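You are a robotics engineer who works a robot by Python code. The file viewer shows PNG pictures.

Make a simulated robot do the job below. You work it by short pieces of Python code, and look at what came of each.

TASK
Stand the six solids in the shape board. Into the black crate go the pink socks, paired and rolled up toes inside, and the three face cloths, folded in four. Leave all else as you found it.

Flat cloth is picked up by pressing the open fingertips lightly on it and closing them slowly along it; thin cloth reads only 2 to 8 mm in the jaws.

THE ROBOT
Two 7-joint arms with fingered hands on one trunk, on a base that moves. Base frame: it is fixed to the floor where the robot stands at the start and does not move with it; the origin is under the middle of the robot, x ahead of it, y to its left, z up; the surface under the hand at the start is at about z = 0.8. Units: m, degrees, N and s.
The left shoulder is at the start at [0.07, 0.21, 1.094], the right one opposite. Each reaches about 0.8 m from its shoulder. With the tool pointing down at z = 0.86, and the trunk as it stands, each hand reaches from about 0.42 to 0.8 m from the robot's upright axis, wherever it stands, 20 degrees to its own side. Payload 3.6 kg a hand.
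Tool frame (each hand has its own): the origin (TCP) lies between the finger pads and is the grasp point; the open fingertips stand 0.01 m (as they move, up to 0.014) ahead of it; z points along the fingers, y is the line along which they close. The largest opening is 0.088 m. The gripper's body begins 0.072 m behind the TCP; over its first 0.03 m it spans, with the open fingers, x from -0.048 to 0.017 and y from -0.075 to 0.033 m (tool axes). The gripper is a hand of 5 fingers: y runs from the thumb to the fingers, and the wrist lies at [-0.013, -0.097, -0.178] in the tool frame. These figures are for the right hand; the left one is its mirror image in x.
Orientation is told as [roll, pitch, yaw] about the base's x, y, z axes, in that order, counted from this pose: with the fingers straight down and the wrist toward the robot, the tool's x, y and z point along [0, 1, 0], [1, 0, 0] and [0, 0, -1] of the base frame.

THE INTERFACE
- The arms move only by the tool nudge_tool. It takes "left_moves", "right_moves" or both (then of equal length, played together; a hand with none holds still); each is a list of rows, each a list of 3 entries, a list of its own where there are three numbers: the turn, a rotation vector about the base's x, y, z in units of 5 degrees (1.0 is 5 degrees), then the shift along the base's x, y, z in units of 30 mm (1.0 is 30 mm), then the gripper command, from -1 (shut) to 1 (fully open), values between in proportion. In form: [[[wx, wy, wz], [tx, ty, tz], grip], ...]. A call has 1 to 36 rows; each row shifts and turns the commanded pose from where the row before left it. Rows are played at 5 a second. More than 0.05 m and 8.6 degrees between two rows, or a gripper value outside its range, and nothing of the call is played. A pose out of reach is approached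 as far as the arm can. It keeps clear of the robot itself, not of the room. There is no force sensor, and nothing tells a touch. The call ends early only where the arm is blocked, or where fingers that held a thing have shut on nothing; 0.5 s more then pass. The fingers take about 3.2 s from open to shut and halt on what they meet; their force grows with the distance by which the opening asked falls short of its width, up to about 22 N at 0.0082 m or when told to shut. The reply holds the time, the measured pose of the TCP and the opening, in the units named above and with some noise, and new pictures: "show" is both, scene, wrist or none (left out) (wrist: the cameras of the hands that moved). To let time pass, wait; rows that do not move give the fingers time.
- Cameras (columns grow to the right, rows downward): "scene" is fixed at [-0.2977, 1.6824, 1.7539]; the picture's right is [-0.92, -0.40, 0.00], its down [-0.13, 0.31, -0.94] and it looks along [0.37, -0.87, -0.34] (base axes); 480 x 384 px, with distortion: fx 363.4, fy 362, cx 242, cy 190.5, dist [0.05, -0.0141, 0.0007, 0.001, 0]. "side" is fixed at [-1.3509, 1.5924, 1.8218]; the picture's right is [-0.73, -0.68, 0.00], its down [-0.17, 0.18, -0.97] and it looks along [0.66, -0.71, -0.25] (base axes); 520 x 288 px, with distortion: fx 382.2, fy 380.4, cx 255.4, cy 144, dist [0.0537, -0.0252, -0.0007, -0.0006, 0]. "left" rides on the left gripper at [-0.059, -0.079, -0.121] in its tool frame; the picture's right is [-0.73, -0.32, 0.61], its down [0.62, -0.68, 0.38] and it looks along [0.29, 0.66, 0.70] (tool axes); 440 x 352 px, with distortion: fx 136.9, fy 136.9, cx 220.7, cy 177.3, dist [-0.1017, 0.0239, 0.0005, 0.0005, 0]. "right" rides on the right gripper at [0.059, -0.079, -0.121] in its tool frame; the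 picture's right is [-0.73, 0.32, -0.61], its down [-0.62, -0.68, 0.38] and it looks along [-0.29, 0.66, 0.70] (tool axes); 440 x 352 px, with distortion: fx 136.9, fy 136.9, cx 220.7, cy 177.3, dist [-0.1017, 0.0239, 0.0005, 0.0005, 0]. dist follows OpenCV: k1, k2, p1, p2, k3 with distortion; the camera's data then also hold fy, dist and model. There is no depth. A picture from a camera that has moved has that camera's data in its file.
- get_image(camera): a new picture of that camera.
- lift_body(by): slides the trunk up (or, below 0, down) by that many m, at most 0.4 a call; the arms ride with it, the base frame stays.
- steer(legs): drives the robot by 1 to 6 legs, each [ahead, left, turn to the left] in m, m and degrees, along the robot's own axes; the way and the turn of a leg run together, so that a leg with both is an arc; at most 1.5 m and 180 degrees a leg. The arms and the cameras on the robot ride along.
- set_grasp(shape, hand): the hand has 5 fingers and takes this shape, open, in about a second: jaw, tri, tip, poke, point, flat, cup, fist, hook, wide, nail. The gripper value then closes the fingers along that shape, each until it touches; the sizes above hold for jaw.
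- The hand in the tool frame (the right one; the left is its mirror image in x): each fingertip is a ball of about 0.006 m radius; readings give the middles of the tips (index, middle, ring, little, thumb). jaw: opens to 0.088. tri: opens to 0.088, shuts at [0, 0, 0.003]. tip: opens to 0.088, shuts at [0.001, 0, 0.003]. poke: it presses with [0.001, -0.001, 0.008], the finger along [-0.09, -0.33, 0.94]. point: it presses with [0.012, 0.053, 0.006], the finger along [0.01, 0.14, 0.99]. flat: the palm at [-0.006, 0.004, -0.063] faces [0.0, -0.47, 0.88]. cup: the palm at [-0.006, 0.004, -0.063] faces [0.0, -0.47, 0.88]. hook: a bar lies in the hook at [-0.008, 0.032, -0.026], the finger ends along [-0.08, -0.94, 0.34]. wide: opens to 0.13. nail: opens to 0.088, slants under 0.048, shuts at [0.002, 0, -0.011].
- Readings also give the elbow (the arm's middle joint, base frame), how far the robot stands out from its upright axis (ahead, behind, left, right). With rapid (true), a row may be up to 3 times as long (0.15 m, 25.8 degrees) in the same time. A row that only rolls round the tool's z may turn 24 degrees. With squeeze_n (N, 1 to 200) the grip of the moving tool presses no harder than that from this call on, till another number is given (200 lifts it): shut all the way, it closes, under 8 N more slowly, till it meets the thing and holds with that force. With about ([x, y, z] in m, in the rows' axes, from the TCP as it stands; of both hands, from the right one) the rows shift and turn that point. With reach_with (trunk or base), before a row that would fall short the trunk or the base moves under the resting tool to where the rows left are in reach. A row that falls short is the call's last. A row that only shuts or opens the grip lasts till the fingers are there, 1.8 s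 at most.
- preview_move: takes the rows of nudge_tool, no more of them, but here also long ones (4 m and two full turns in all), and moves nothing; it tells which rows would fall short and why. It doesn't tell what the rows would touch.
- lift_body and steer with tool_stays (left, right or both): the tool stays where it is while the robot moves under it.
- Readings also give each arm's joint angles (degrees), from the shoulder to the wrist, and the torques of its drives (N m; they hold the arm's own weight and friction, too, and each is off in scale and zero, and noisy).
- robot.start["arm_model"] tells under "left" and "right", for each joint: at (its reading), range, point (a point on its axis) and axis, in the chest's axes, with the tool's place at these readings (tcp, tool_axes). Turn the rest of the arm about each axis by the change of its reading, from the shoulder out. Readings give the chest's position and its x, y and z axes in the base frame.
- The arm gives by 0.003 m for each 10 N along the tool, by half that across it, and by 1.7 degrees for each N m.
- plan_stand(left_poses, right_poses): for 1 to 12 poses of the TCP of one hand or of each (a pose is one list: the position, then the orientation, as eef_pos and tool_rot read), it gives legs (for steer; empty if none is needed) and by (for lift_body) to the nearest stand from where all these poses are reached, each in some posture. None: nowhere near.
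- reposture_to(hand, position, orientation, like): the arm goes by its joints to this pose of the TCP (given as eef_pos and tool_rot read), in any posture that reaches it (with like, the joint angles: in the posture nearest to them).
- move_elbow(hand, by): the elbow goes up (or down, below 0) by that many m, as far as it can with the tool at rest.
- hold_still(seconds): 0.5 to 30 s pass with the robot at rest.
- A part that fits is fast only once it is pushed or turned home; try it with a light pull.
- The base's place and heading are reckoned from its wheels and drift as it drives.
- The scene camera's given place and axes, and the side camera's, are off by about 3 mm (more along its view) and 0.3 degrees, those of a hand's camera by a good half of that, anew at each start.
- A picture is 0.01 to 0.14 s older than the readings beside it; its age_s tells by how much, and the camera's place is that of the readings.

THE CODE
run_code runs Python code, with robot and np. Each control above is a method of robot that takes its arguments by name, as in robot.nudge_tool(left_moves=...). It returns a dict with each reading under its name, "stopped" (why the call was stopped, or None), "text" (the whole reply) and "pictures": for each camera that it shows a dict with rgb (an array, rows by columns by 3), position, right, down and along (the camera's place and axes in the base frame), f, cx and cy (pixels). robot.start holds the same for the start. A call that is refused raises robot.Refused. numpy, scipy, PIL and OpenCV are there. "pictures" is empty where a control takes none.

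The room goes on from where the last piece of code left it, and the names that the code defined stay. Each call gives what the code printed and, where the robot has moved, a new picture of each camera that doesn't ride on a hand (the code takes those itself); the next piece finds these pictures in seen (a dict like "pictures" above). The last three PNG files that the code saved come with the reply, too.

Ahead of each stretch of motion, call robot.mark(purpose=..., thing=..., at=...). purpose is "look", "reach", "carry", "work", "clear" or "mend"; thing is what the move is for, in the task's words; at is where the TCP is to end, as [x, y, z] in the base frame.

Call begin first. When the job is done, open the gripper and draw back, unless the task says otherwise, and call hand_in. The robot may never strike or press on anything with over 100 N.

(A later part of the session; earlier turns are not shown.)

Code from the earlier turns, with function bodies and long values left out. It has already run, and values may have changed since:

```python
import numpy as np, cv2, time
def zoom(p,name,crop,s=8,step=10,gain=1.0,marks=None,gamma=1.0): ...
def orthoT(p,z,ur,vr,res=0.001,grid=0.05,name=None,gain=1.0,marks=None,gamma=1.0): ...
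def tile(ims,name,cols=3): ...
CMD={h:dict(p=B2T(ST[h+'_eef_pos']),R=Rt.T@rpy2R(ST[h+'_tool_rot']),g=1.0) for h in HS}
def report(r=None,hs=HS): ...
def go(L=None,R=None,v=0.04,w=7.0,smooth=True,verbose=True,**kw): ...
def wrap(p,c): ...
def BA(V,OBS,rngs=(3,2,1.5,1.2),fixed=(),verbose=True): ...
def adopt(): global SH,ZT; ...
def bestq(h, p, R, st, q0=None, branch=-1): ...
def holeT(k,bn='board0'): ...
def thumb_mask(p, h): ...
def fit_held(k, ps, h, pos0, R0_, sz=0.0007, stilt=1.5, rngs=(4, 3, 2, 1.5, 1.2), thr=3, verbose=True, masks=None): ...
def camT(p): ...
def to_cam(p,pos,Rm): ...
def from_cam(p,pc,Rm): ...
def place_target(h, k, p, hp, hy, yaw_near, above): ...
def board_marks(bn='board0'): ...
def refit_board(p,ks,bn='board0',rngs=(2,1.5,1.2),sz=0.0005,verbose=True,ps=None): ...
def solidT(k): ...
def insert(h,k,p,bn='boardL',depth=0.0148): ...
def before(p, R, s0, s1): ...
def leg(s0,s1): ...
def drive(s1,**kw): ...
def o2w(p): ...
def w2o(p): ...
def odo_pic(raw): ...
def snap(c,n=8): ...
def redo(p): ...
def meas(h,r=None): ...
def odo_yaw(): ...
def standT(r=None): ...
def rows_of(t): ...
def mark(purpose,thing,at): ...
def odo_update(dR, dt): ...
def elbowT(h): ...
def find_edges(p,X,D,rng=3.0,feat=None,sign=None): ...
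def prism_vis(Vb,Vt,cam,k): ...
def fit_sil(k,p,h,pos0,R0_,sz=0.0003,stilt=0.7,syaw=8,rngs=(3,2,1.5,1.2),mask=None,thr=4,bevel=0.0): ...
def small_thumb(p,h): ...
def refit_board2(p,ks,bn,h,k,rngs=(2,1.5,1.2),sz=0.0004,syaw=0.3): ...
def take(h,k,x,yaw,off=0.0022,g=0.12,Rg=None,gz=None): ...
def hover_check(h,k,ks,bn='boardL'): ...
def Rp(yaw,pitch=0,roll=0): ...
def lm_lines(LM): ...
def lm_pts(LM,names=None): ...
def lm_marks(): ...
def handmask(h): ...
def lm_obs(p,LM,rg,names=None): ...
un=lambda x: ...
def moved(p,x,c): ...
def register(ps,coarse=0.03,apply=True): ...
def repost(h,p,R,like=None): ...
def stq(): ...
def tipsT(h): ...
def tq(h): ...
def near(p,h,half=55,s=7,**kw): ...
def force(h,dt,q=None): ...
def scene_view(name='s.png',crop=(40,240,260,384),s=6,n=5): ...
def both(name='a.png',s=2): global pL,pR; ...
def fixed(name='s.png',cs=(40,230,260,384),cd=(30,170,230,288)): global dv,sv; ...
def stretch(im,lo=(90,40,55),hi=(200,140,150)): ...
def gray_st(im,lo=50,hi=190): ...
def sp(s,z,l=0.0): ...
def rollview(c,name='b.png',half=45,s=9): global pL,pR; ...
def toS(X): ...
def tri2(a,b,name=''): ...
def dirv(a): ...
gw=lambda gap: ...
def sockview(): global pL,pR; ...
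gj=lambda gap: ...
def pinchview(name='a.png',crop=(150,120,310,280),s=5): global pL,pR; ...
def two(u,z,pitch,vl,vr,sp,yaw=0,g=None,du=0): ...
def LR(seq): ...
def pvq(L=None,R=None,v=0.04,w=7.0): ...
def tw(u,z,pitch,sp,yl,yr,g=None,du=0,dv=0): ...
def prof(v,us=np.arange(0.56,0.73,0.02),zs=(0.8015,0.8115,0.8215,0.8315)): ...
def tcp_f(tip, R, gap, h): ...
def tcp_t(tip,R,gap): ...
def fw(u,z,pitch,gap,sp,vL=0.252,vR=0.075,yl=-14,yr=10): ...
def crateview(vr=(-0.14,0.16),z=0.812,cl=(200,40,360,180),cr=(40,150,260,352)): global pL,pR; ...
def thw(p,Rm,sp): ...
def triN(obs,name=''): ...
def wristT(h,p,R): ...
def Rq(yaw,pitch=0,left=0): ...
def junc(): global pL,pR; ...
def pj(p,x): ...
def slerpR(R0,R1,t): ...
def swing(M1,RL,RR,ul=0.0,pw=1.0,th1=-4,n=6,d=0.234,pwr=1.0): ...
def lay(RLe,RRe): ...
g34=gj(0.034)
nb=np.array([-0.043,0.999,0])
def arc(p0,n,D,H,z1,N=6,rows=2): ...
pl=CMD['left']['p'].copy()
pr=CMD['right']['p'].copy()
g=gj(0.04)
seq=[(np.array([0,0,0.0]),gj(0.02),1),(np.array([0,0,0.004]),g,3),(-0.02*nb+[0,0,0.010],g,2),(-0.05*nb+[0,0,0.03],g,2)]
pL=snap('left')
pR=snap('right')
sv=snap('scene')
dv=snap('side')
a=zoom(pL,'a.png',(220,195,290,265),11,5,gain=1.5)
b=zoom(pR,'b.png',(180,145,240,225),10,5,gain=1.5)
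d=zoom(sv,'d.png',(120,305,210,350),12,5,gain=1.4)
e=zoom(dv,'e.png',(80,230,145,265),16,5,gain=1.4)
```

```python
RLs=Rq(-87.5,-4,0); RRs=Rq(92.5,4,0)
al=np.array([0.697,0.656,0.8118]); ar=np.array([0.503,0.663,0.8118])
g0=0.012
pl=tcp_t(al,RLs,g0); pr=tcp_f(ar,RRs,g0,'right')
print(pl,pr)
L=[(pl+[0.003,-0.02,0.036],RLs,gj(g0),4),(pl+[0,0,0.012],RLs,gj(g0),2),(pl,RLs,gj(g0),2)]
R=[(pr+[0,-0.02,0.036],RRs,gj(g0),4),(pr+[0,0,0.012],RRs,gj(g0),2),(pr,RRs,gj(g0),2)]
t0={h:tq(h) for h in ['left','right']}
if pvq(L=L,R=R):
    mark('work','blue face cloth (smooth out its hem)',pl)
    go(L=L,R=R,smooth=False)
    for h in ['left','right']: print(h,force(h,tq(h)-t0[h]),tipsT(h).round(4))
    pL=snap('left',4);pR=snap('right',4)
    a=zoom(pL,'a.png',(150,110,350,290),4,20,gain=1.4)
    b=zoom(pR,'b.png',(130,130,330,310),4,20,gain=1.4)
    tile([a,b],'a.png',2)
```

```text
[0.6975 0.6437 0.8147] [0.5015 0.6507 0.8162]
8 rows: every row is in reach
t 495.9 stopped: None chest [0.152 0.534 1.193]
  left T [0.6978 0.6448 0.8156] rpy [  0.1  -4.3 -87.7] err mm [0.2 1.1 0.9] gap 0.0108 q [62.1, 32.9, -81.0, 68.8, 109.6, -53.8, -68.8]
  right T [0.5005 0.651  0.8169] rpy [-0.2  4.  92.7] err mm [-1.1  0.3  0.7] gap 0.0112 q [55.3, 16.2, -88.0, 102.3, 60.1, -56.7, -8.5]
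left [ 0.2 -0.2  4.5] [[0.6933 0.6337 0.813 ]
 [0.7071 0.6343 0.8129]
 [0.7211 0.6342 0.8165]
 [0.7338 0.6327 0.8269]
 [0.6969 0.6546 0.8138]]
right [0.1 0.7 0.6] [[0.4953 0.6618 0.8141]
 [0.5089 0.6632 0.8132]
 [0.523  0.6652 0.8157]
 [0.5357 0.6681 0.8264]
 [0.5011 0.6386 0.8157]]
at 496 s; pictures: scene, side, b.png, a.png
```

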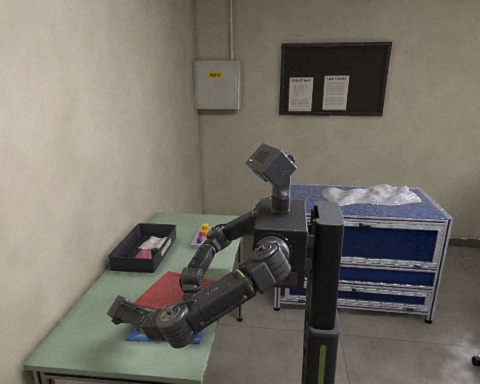

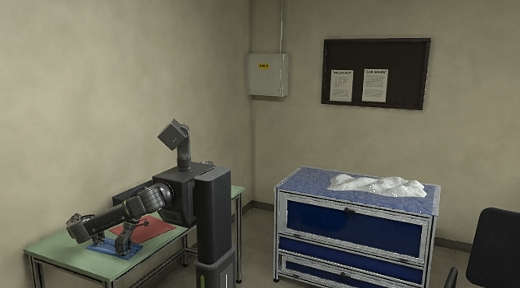

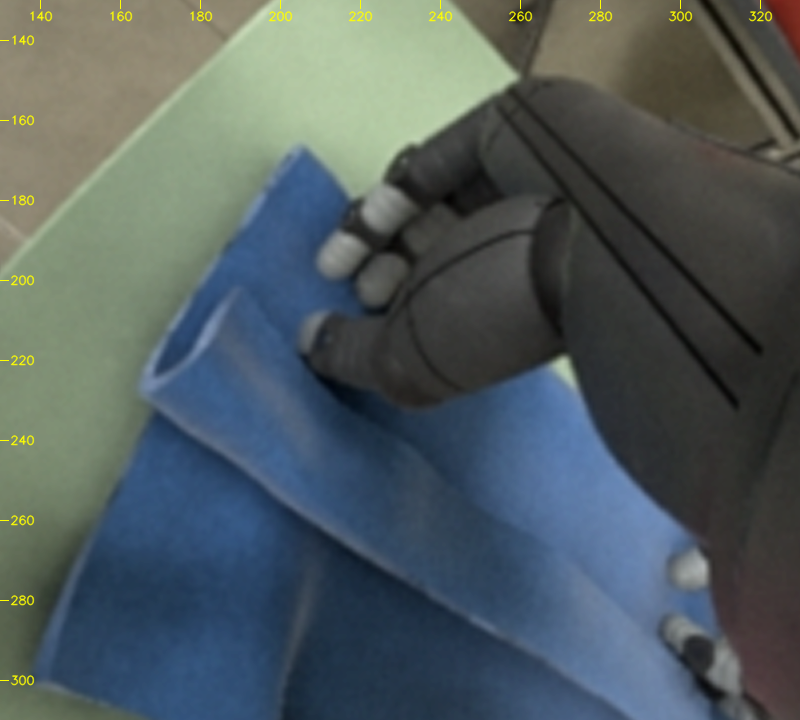

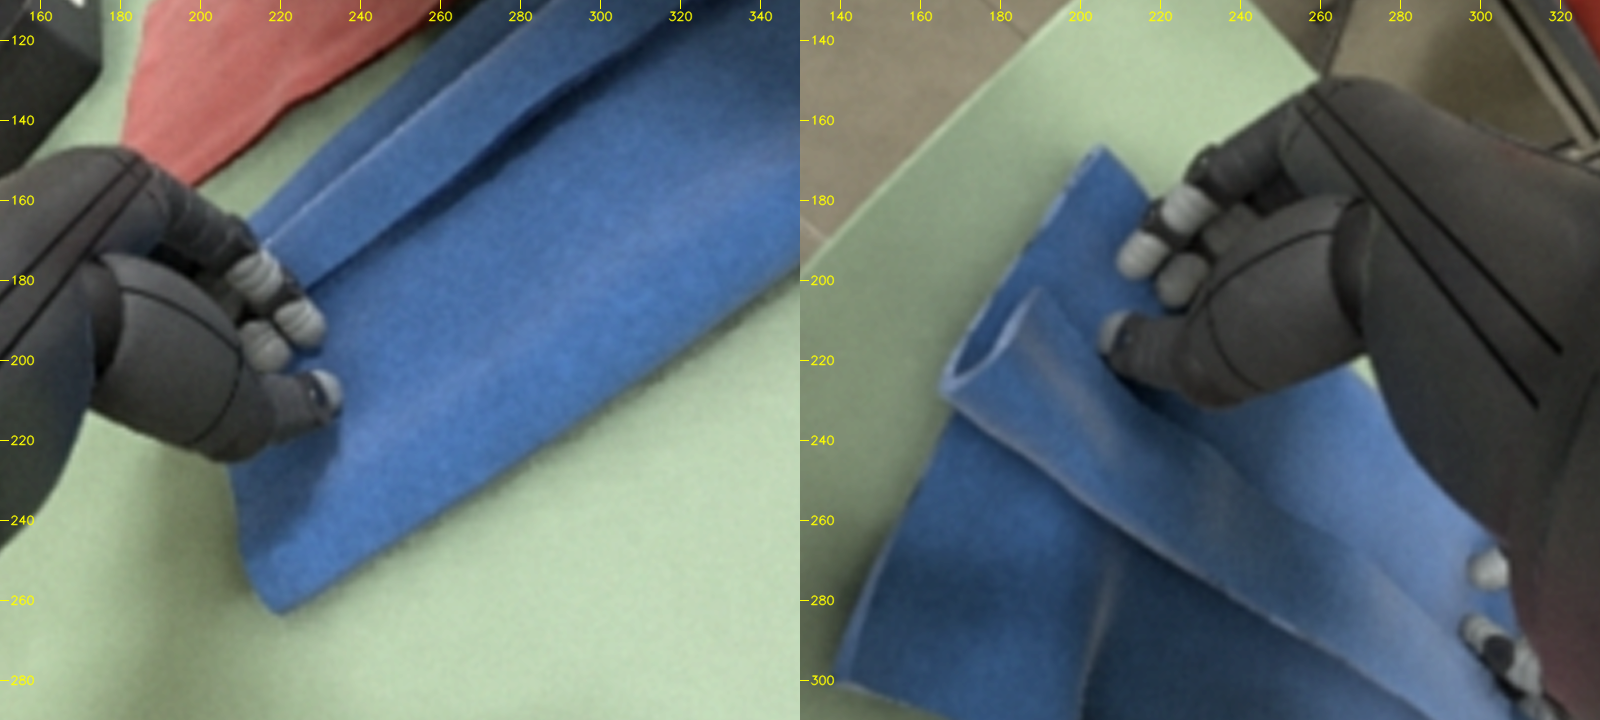

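```python
al=np.array([0.697,0.6545,0.8112]); ar=np.array([0.503,0.663,0.8110])
L=[];R=[]
for i,gp in enumerate(np.linspace(0.012,0.086,5)[1:]):
    Rl_=Rq(-87.5,-5,0); Rr_=Rq(92.5,4,0)
    L.append((tcp_t(al,Rl_,gp),Rl_,gj(gp),4)); R.append((tcp_f(ar,Rr_,gp,'right'),Rr_,gj(gp),4))
print([x[0].round(4) for x in L],[x[0].round(4) for x in R])
go(L=L,R=R,smooth=False)
for h in ['left','right']: print(h,force(h,tq(h)-t0[h]),tipsT(h).round(4))
pL=snap('left',4);pR=snap('right',4);sv=snap('scene');dv=snap('side')
a=zoom(pL,'a.png',(150,60,440,320),3,20,gain=1.4)
b=zoom(pR,'b.png',(110,110,370,350),3,20,gain=1.4)
tile([a,b],'a.png',2)
d=zoom(sv,'d.png',(110,290,220,350),9,10,gain=1.4)
e=zoom(dv,'e.png',(80,225,150,265),14,10,gain=1.4)
tile([d,e],'d.png',1)
```

```text
[array([0.6979, 0.633 , 0.8151]), array([0.6983, 0.6238, 0.8159]), array([0.6987, 0.6146, 0.8167]), array([0.6991, 0.6054, 0.8175])] [array([0.5019, 0.6415, 0.816 ]), array([0.5023, 0.6323, 0.8167]), array([0.5027, 0.623 , 0.8173]), array([0.5031, 0.6138, 0.8179])]
t 500.7 stopped: None chest [0.153 0.534 1.193]
  left T [0.6998 0.6065 0.818 ] rpy [  0.1  -5.1 -87.7] err mm [0.7 1.  0.5] gap 0.0776 q [62.3, 28.5, -81.1, 67.9, 107.6, -52.3, -65.3]
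  right T [0.5027 0.6137 0.819 ] rpy [-0.2  3.9 92.7] err mm [-0.5 -0.2  1.1] gap 0.0804 q [55.3, 23.0, -87.4, 107.2, 61.8, -56.1, -10.8]
left [0.2 0.8 3.2] [[0.6961 0.5596 0.8194]
 [0.7117 0.5587 0.8193]
 [0.7257 0.5577 0.822 ]
 [0.7371 0.5621 0.8382]
 [0.6965 0.6515 0.8132]]
right [0.  1.  0.4] [[0.4956 0.6636 0.8135]
 [0.5093 0.6623 0.813 ]
 [0.5246 0.6634 0.8154]
 [0.5368 0.6617 0.8313]
 [0.5044 0.5647 0.8212]]
at 507 s; pictures: scene, side, a.png, e.png, d.png
```

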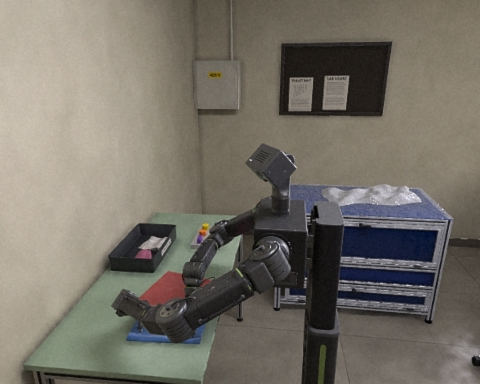

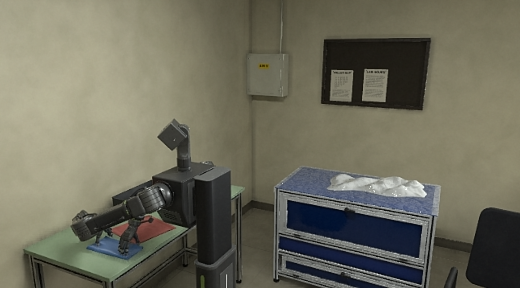

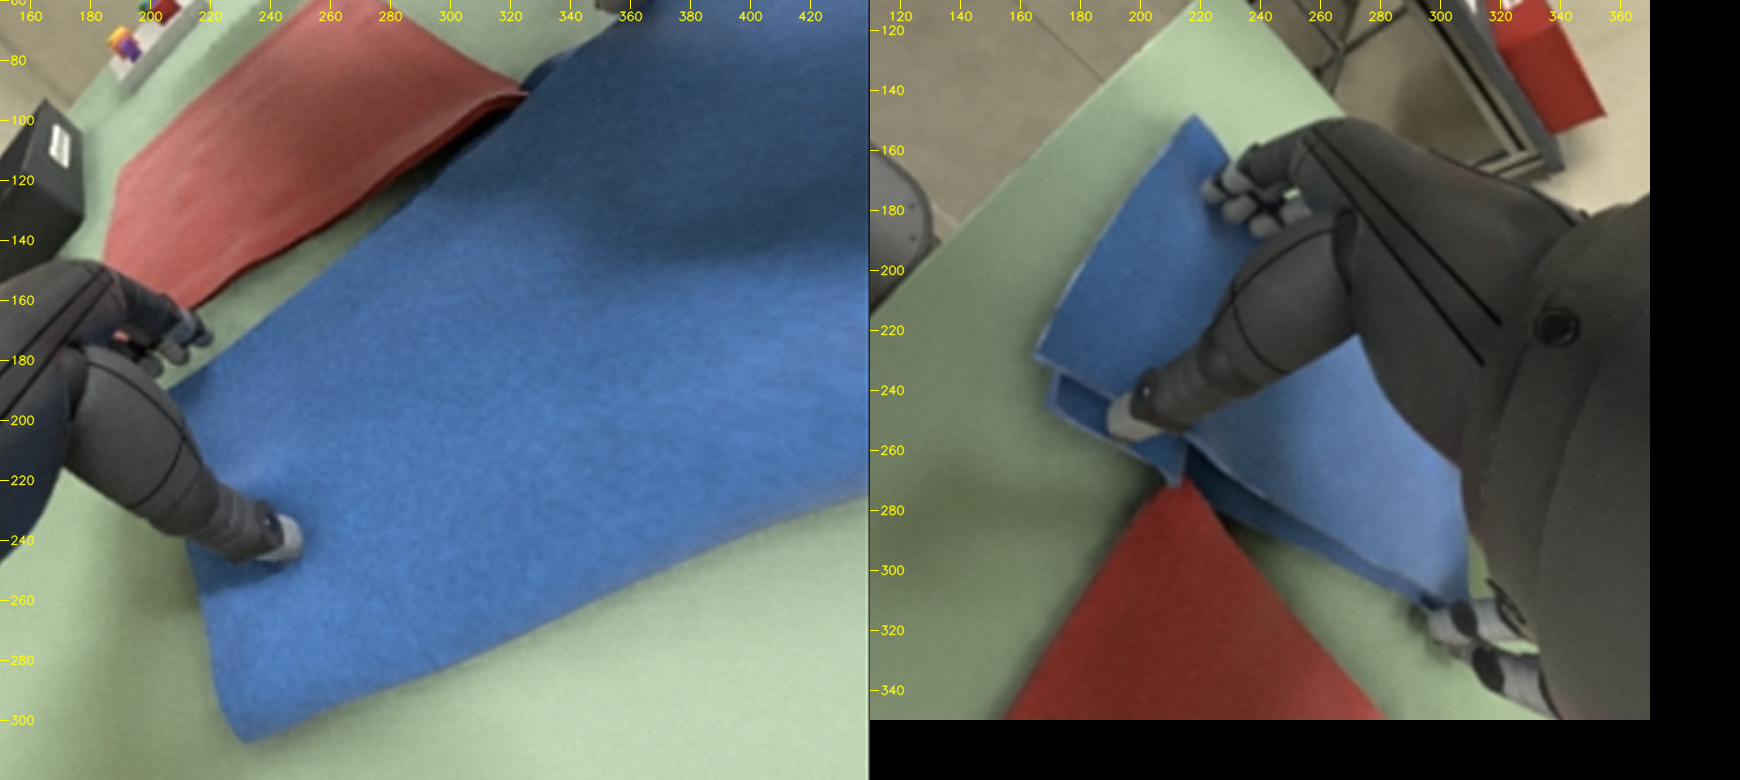

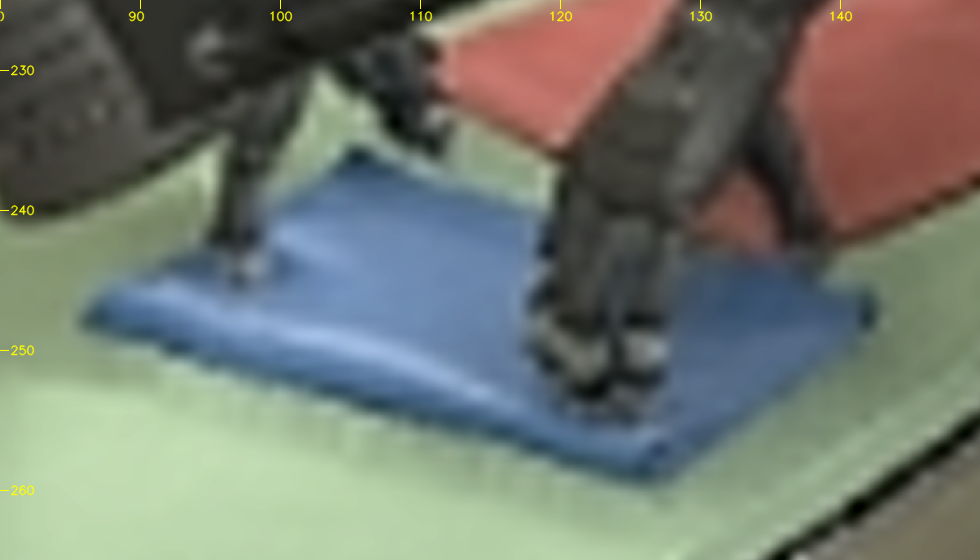

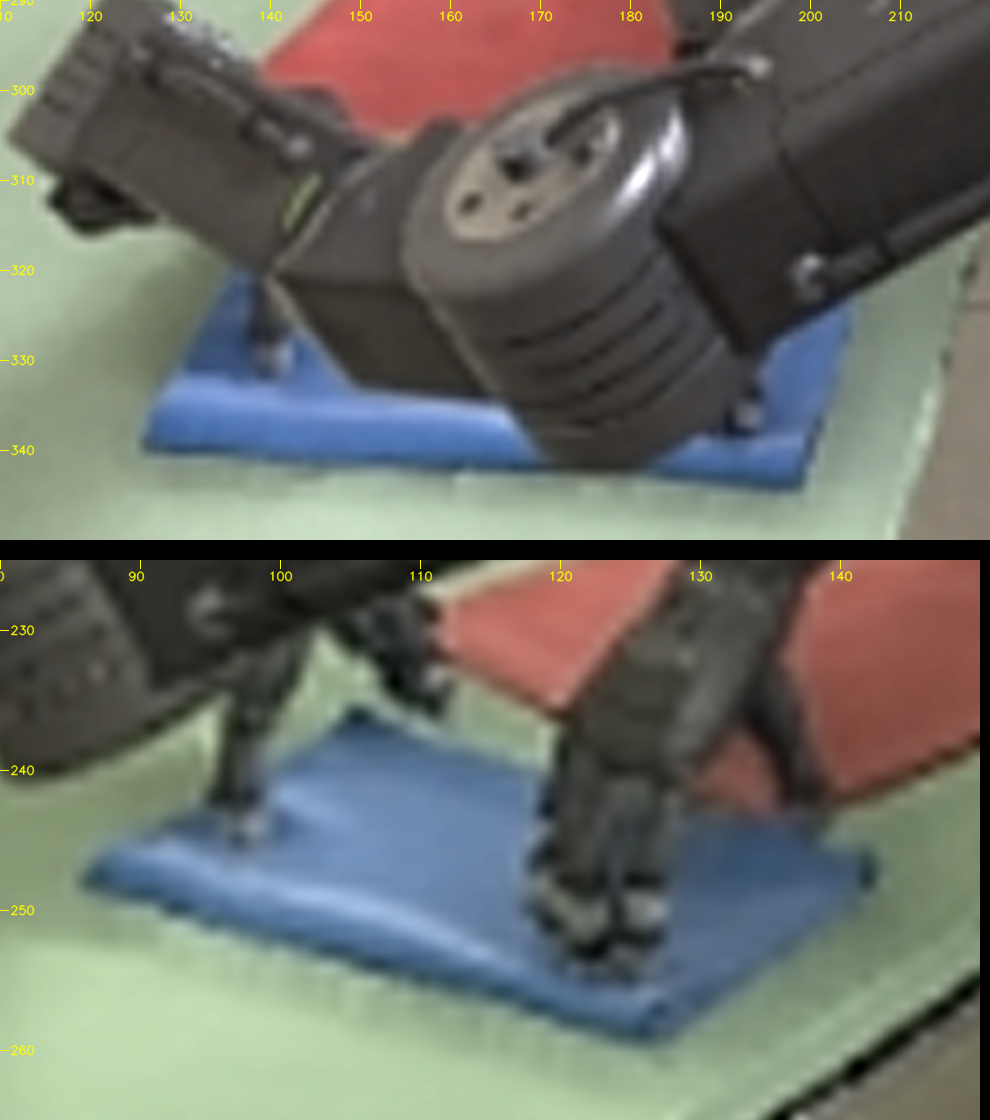

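```python
RLr=Rq(-102.3,0,0); RRr=Rq(77.7,0,0)
pl=CMD['left']['p'].copy(); pr=CMD['right']['p'].copy()
L=[(pl+[0,0,0.025],None,None,2),(np.array([0.67,0.62,0.875]),Rq(-90,0,0),gj(0.06),4),(np.array([0.56,0.54,0.885]),Rq(-95,0,0),g34,4),(np.array([0.508,0.39,0.865]),RLr,g34,4),(np.array([0.5005,0.3208,0.836]),RLr,g34,4)]
R=[(pr+[0,0,0.025],None,None,2),(np.array([0.53,0.46,0.875]),Rq(87,0,0),gj(0.06),4),(np.array([0.63,0.34,0.88]),Rq(80,0,0),g34,4),(np.array([0.71,0.28,0.86]),RRr,g34,4),(np.array([0.7186,0.2734,0.836]),RRr,g34,4)]
if pvq(L=L,R=R):
    mark('reach','red face cloth (outer corners)',(0.7186,0.2734,0.811))
    go(L=L,R=R)
    pL=snap('left');pR=snap('right');sv=snap('scene');dv=snap('side')
    a=orthoT(pL,0.804,(0.44,0.82),(0.20,0.60),0.0005,0.02,'a.png',gain=1.3)
    b=orthoT(pR,0.804,(0.44,0.82),(0.20,0.60),0.0005,0.02,'b.png',gain=1.3)
    tile([a,b],'a.png',2)
    c=orthoT(sv,0.806,(0.42,0.85),(0.20,0.76),0.0006,0.05,'c.png',gain=1.3)
    print(tipsT('left'),tipsT('right'))
```

```text
18 rows: every row is in reach
t 514.4 stopped: None chest [0.153 0.531 1.192]
  left T [0.5003 0.3213 0.8359] rpy [   0.     0.  -102.1] err mm [-0.2  0.5 -0.1] gap 0.0344 q [64.0, -4.9, -94.1, 80.2, 76.2, -48.6, -19.7]
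  right T [0.7181 0.2731 0.8362] rpy [-0.1  0.1 77.9] err mm [-0.5 -0.3  0.2] gap 0.0332 q [60.1, 45.8, -70.3, 61.9, 109.4, -64.8, -75.8]
[[0.4906 0.3001 0.8327]
 [0.5047 0.297  0.833 ]
 [0.5183 0.2927 0.8346]
 [0.5307 0.2897 0.8456]
 [0.5046 0.3447 0.8343]] [[0.7179 0.2964 0.8327]
 [0.7321 0.2942 0.8328]
 [0.7459 0.2907 0.8354]
 [0.7591 0.2898 0.8461]
 [0.7129 0.2511 0.8331]]
at 514 s; pictures: scene, side, b.png, a.png, c.png
```

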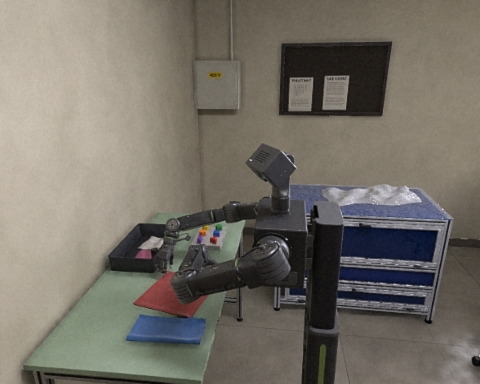

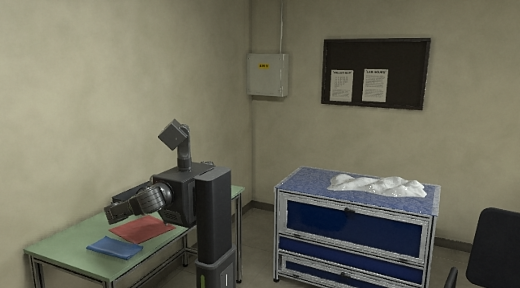

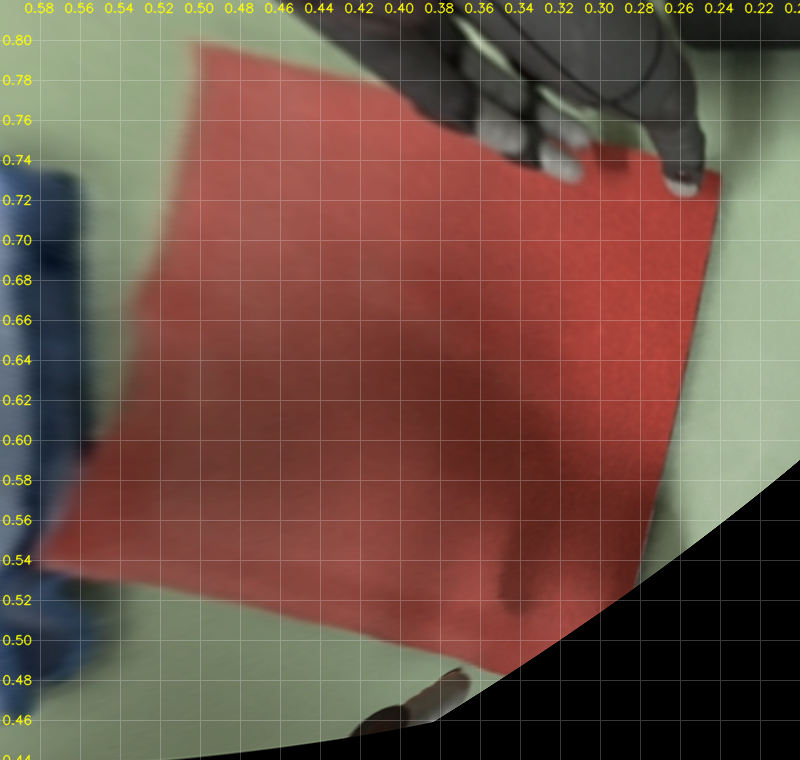

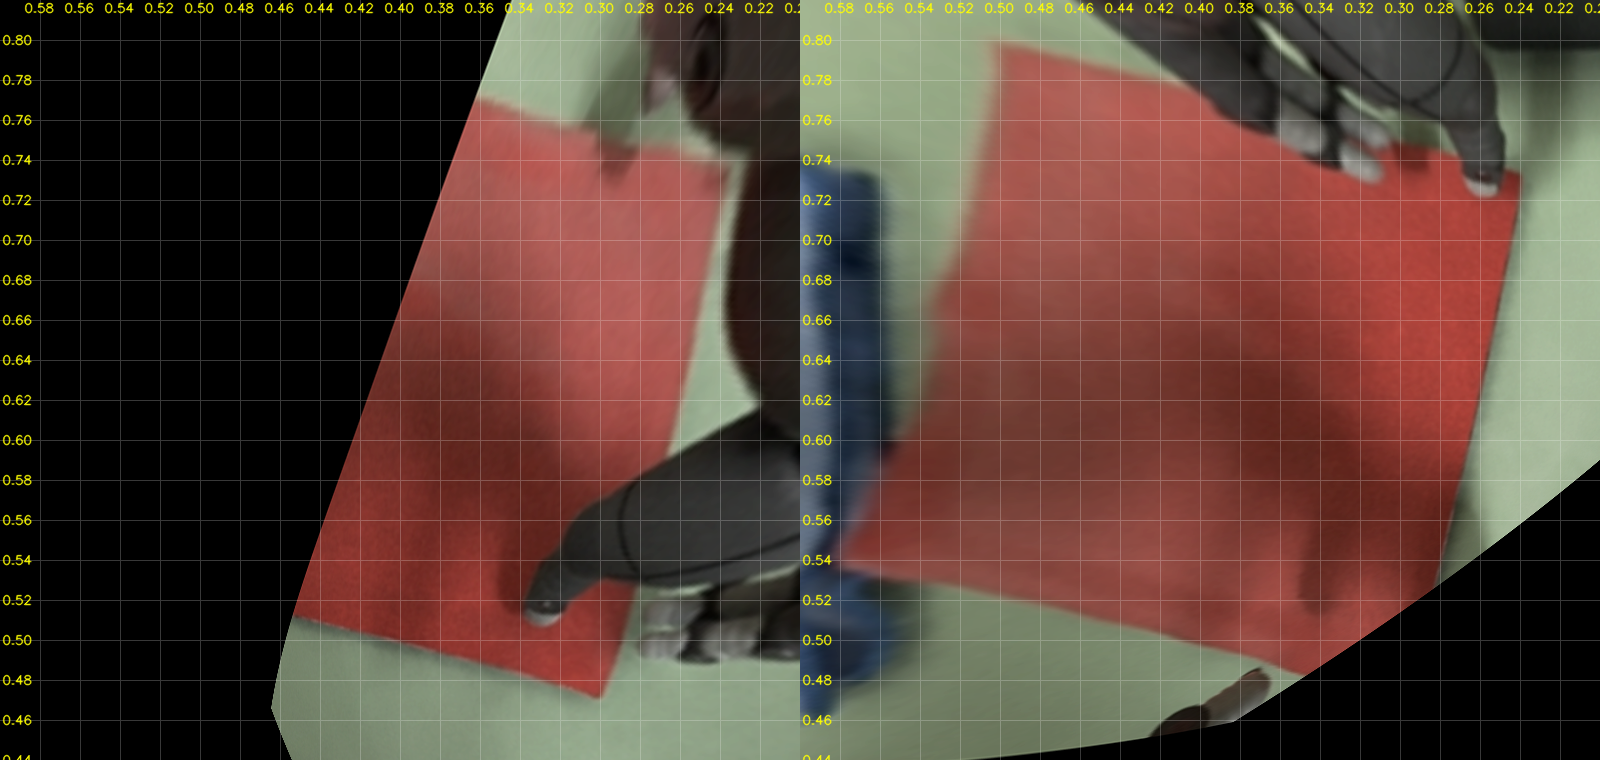

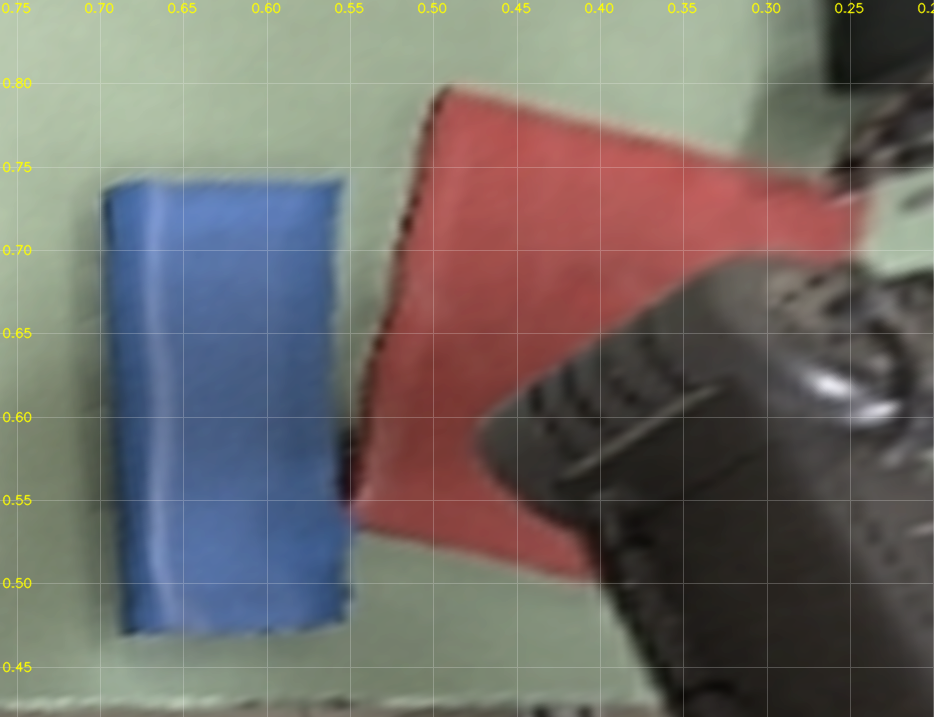

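```python
nr=np.array([0.215,0.9766,0])
pl=np.array([0.4990,0.3215,0.8108]); pr=np.array([0.7180,0.2735,0.8108])
dl=0.014*nr+np.array([0,0,0.0004])
go(L=[(pl+[0,0,0.006],None,g34,1),(pl,None,g34,2),(pl,None,g34,1),(pl+dl,None,-1,9),(None,None,-1,2)],R=[(pr+[0,0,0.006],None,g34,1),(pr,None,g34,2),(pr,None,g34,1),(pr+dl,None,-1,9),(None,None,-1,2)],smooth=False)
pL=snap('left',4);pR=snap('right',4)
a=zoom(pL,'a.png',(150,130,310,290),5,20,gain=1.4)
b=zoom(pR,'b.png',(130,130,290,290),5,20,gain=1.4)
tile([a,b],'a.png',2)
b=orthoT(pR,0.804,(0.44,0.82),(0.20,0.60),0.0005,0.02,'b.png',gain=1.3)
```

```text
t 517.9 stopped: None chest [0.152 0.532 1.192]
  left T [0.5013 0.3353 0.8132] rpy [   0.2   -0.3 -102.2] err mm [-0.8  0.2  2. ] gap 0.006 q [58.9, -2.5, -91.8, 80.0, 73.0, -49.4, -23.4]
  right T [0.7197 0.2877 0.8131] rpy [-0.2 -0.1 77.8] err mm [-1.3  0.5  1.9] gap 0.0064 q [58.3, 42.7, -70.3, 58.9, 108.8, -62.8, -77.1]
at 518 s; pictures: scene, side, a.png, b.png
```

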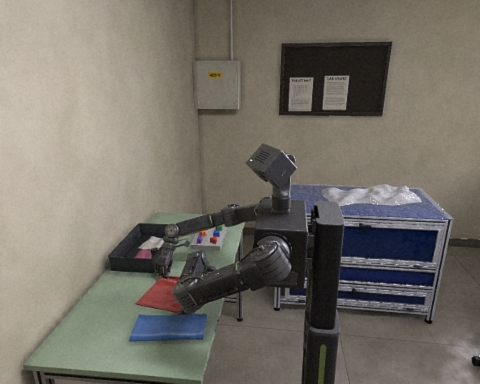

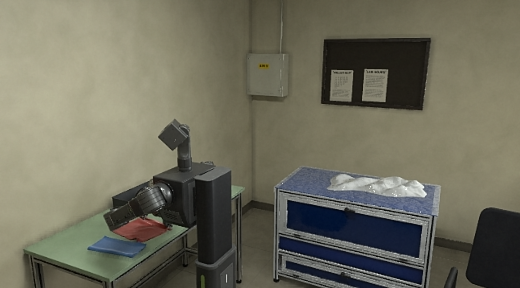

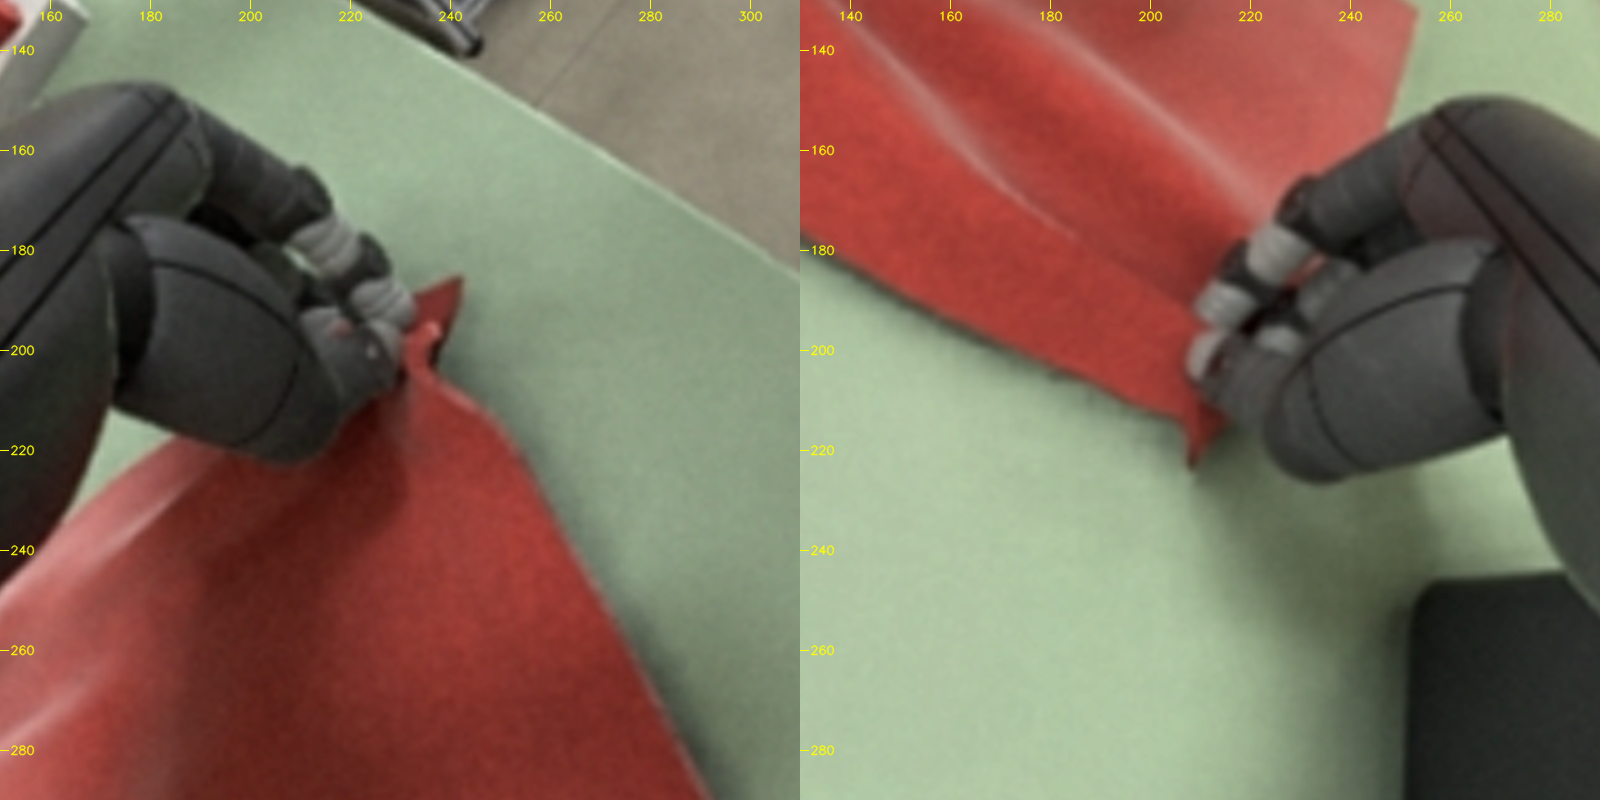

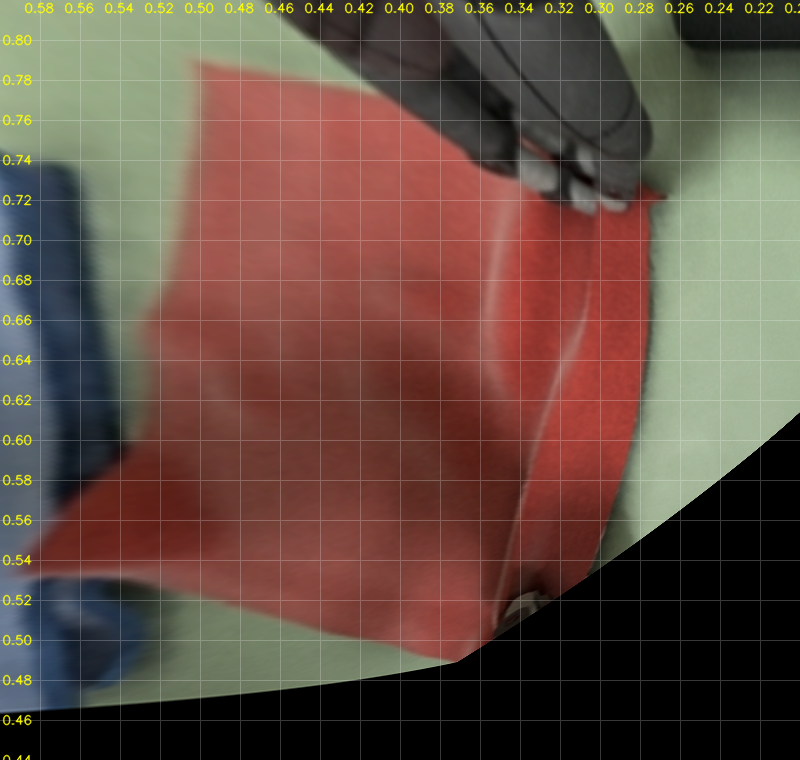

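```python
sv=snap('scene');dv=snap('side')
c=orthoT(sv,0.806,(0.42,0.85),(0.20,0.76),0.0006,0.05,'c.png',gain=1.3)
d=orthoT(dv,0.806,(0.42,0.85),(0.20,0.76),0.0006,0.05,'d.png',gain=1.3)
tile([c,d],'c.png',2)
b=zoom(pR,'b.png',(0,20,280,240),5,20,gain=1.4)
```

```text
at 518 s; pictures: d.png, c.png, b.png
```

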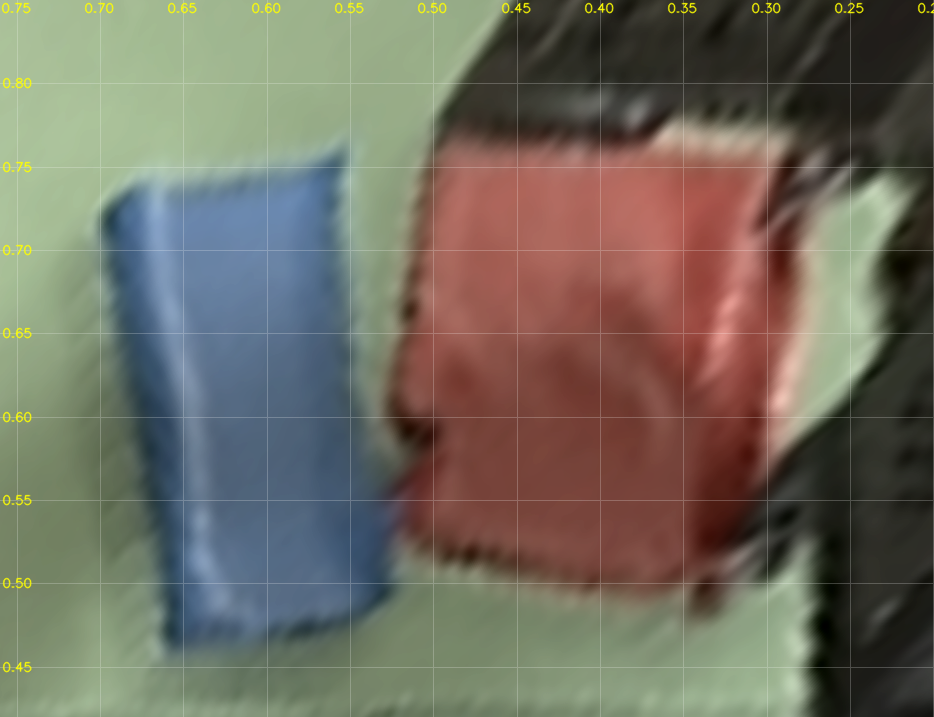

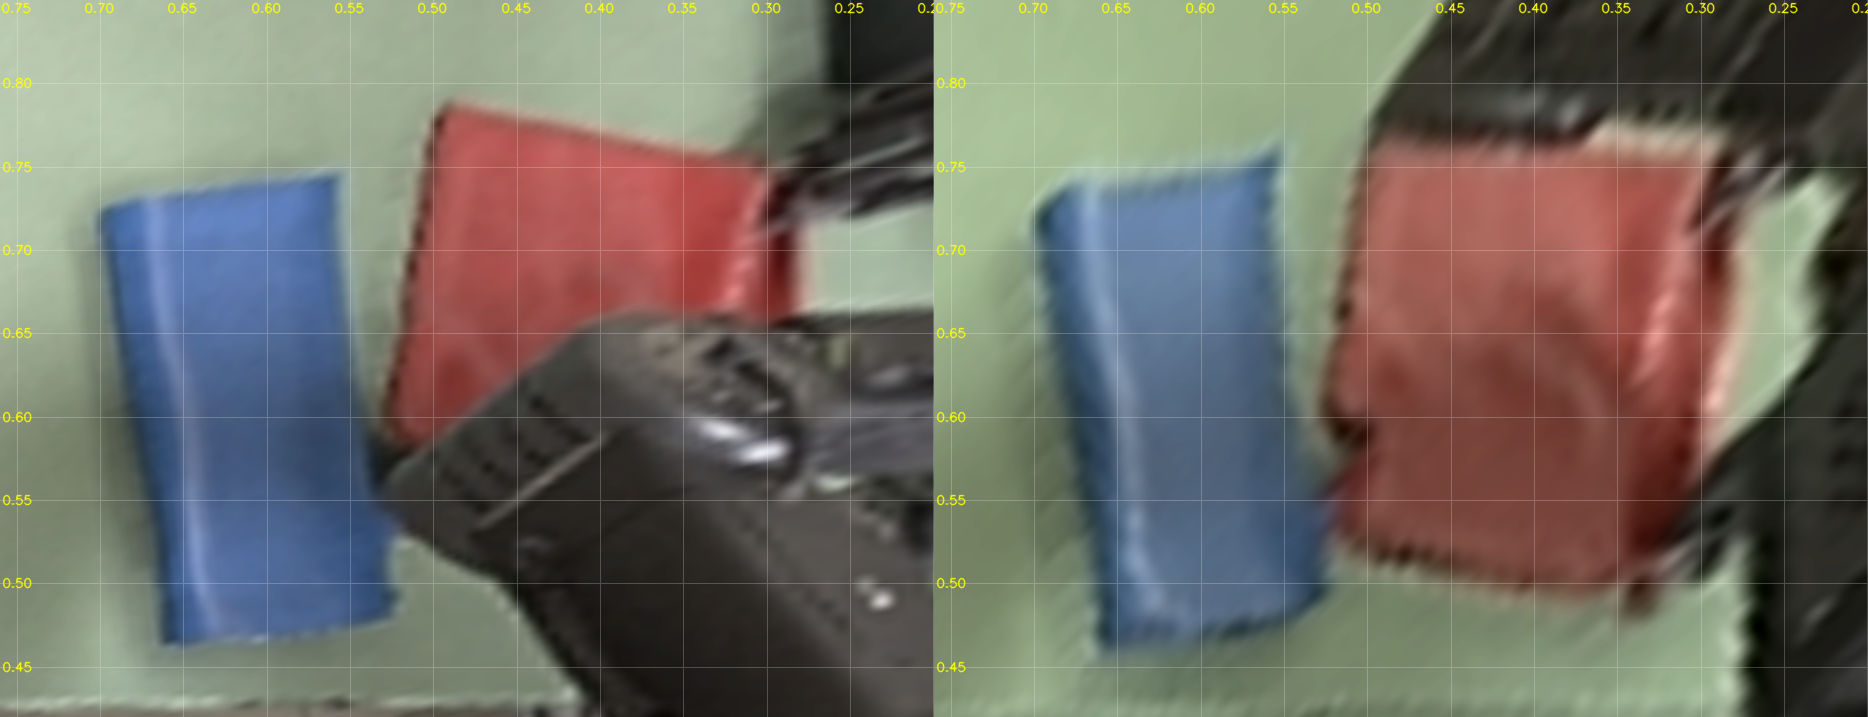

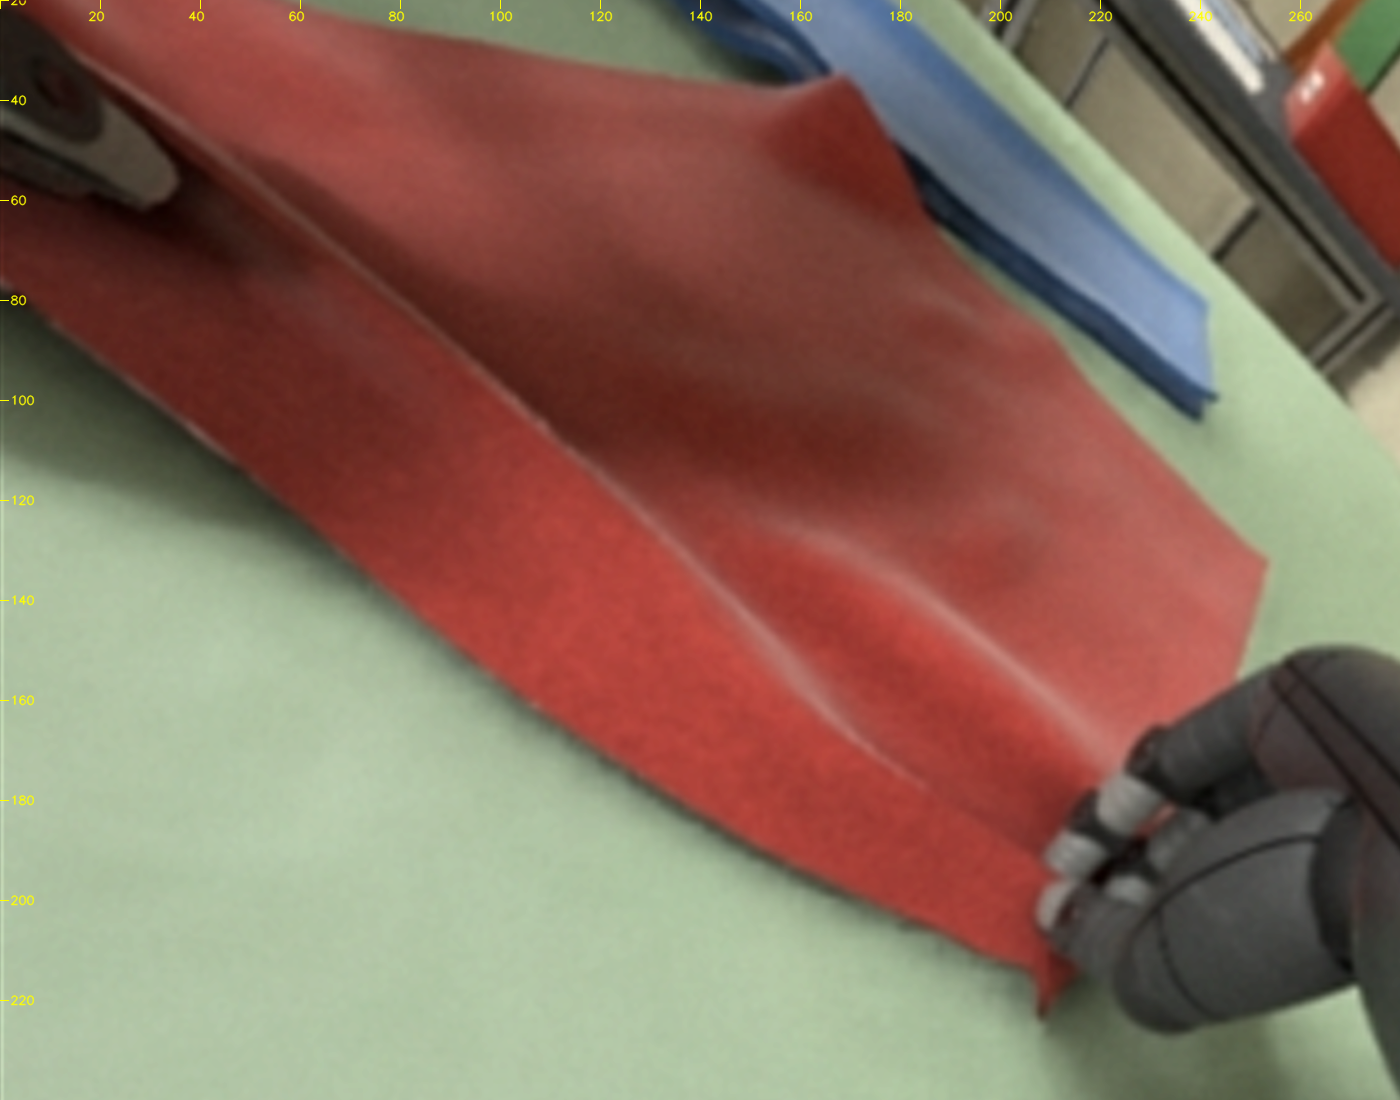

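```python
pR2=snap('right');dv2=snap('side')
a=zoom(pR,'a.png',(125,5,205,75),11,5,gain=1.5)
b=zoom(pR2,'b.png',(125,5,205,75),11,5,gain=1.5)
tile([a,b],'a.png',2)
e=zoom(dv2,'e.png',(100,210,175,265),16,5,gain=1.4)
triN([(pR2,(168.5,35)),(dv2,(137,239))],'B')
report()
```

```text
B [0.5493 0.5296 0.8234] [[-1.0, -0.1], [-0.3, -0.1]]
t 517.9 stopped: None chest [0.152 0.532 1.192]
  left T [0.5013 0.3353 0.8132] rpy [   0.2   -0.3 -102.2] err mm [-0.8  0.2  2. ] gap 0.006 q [58.9, -2.5, -91.8, 80.0, 73.0, -49.4, -23.4]
  right T [0.7197 0.2877 0.8131] rpy [-0.2 -0.1 77.8] err mm [-1.3  0.5  1.9] gap 0.0064 q [58.3, 42.7, -70.3, 58.9, 108.8, -62.8, -77.1]
at 518 s; pictures: b.png, a.png, e.png
```

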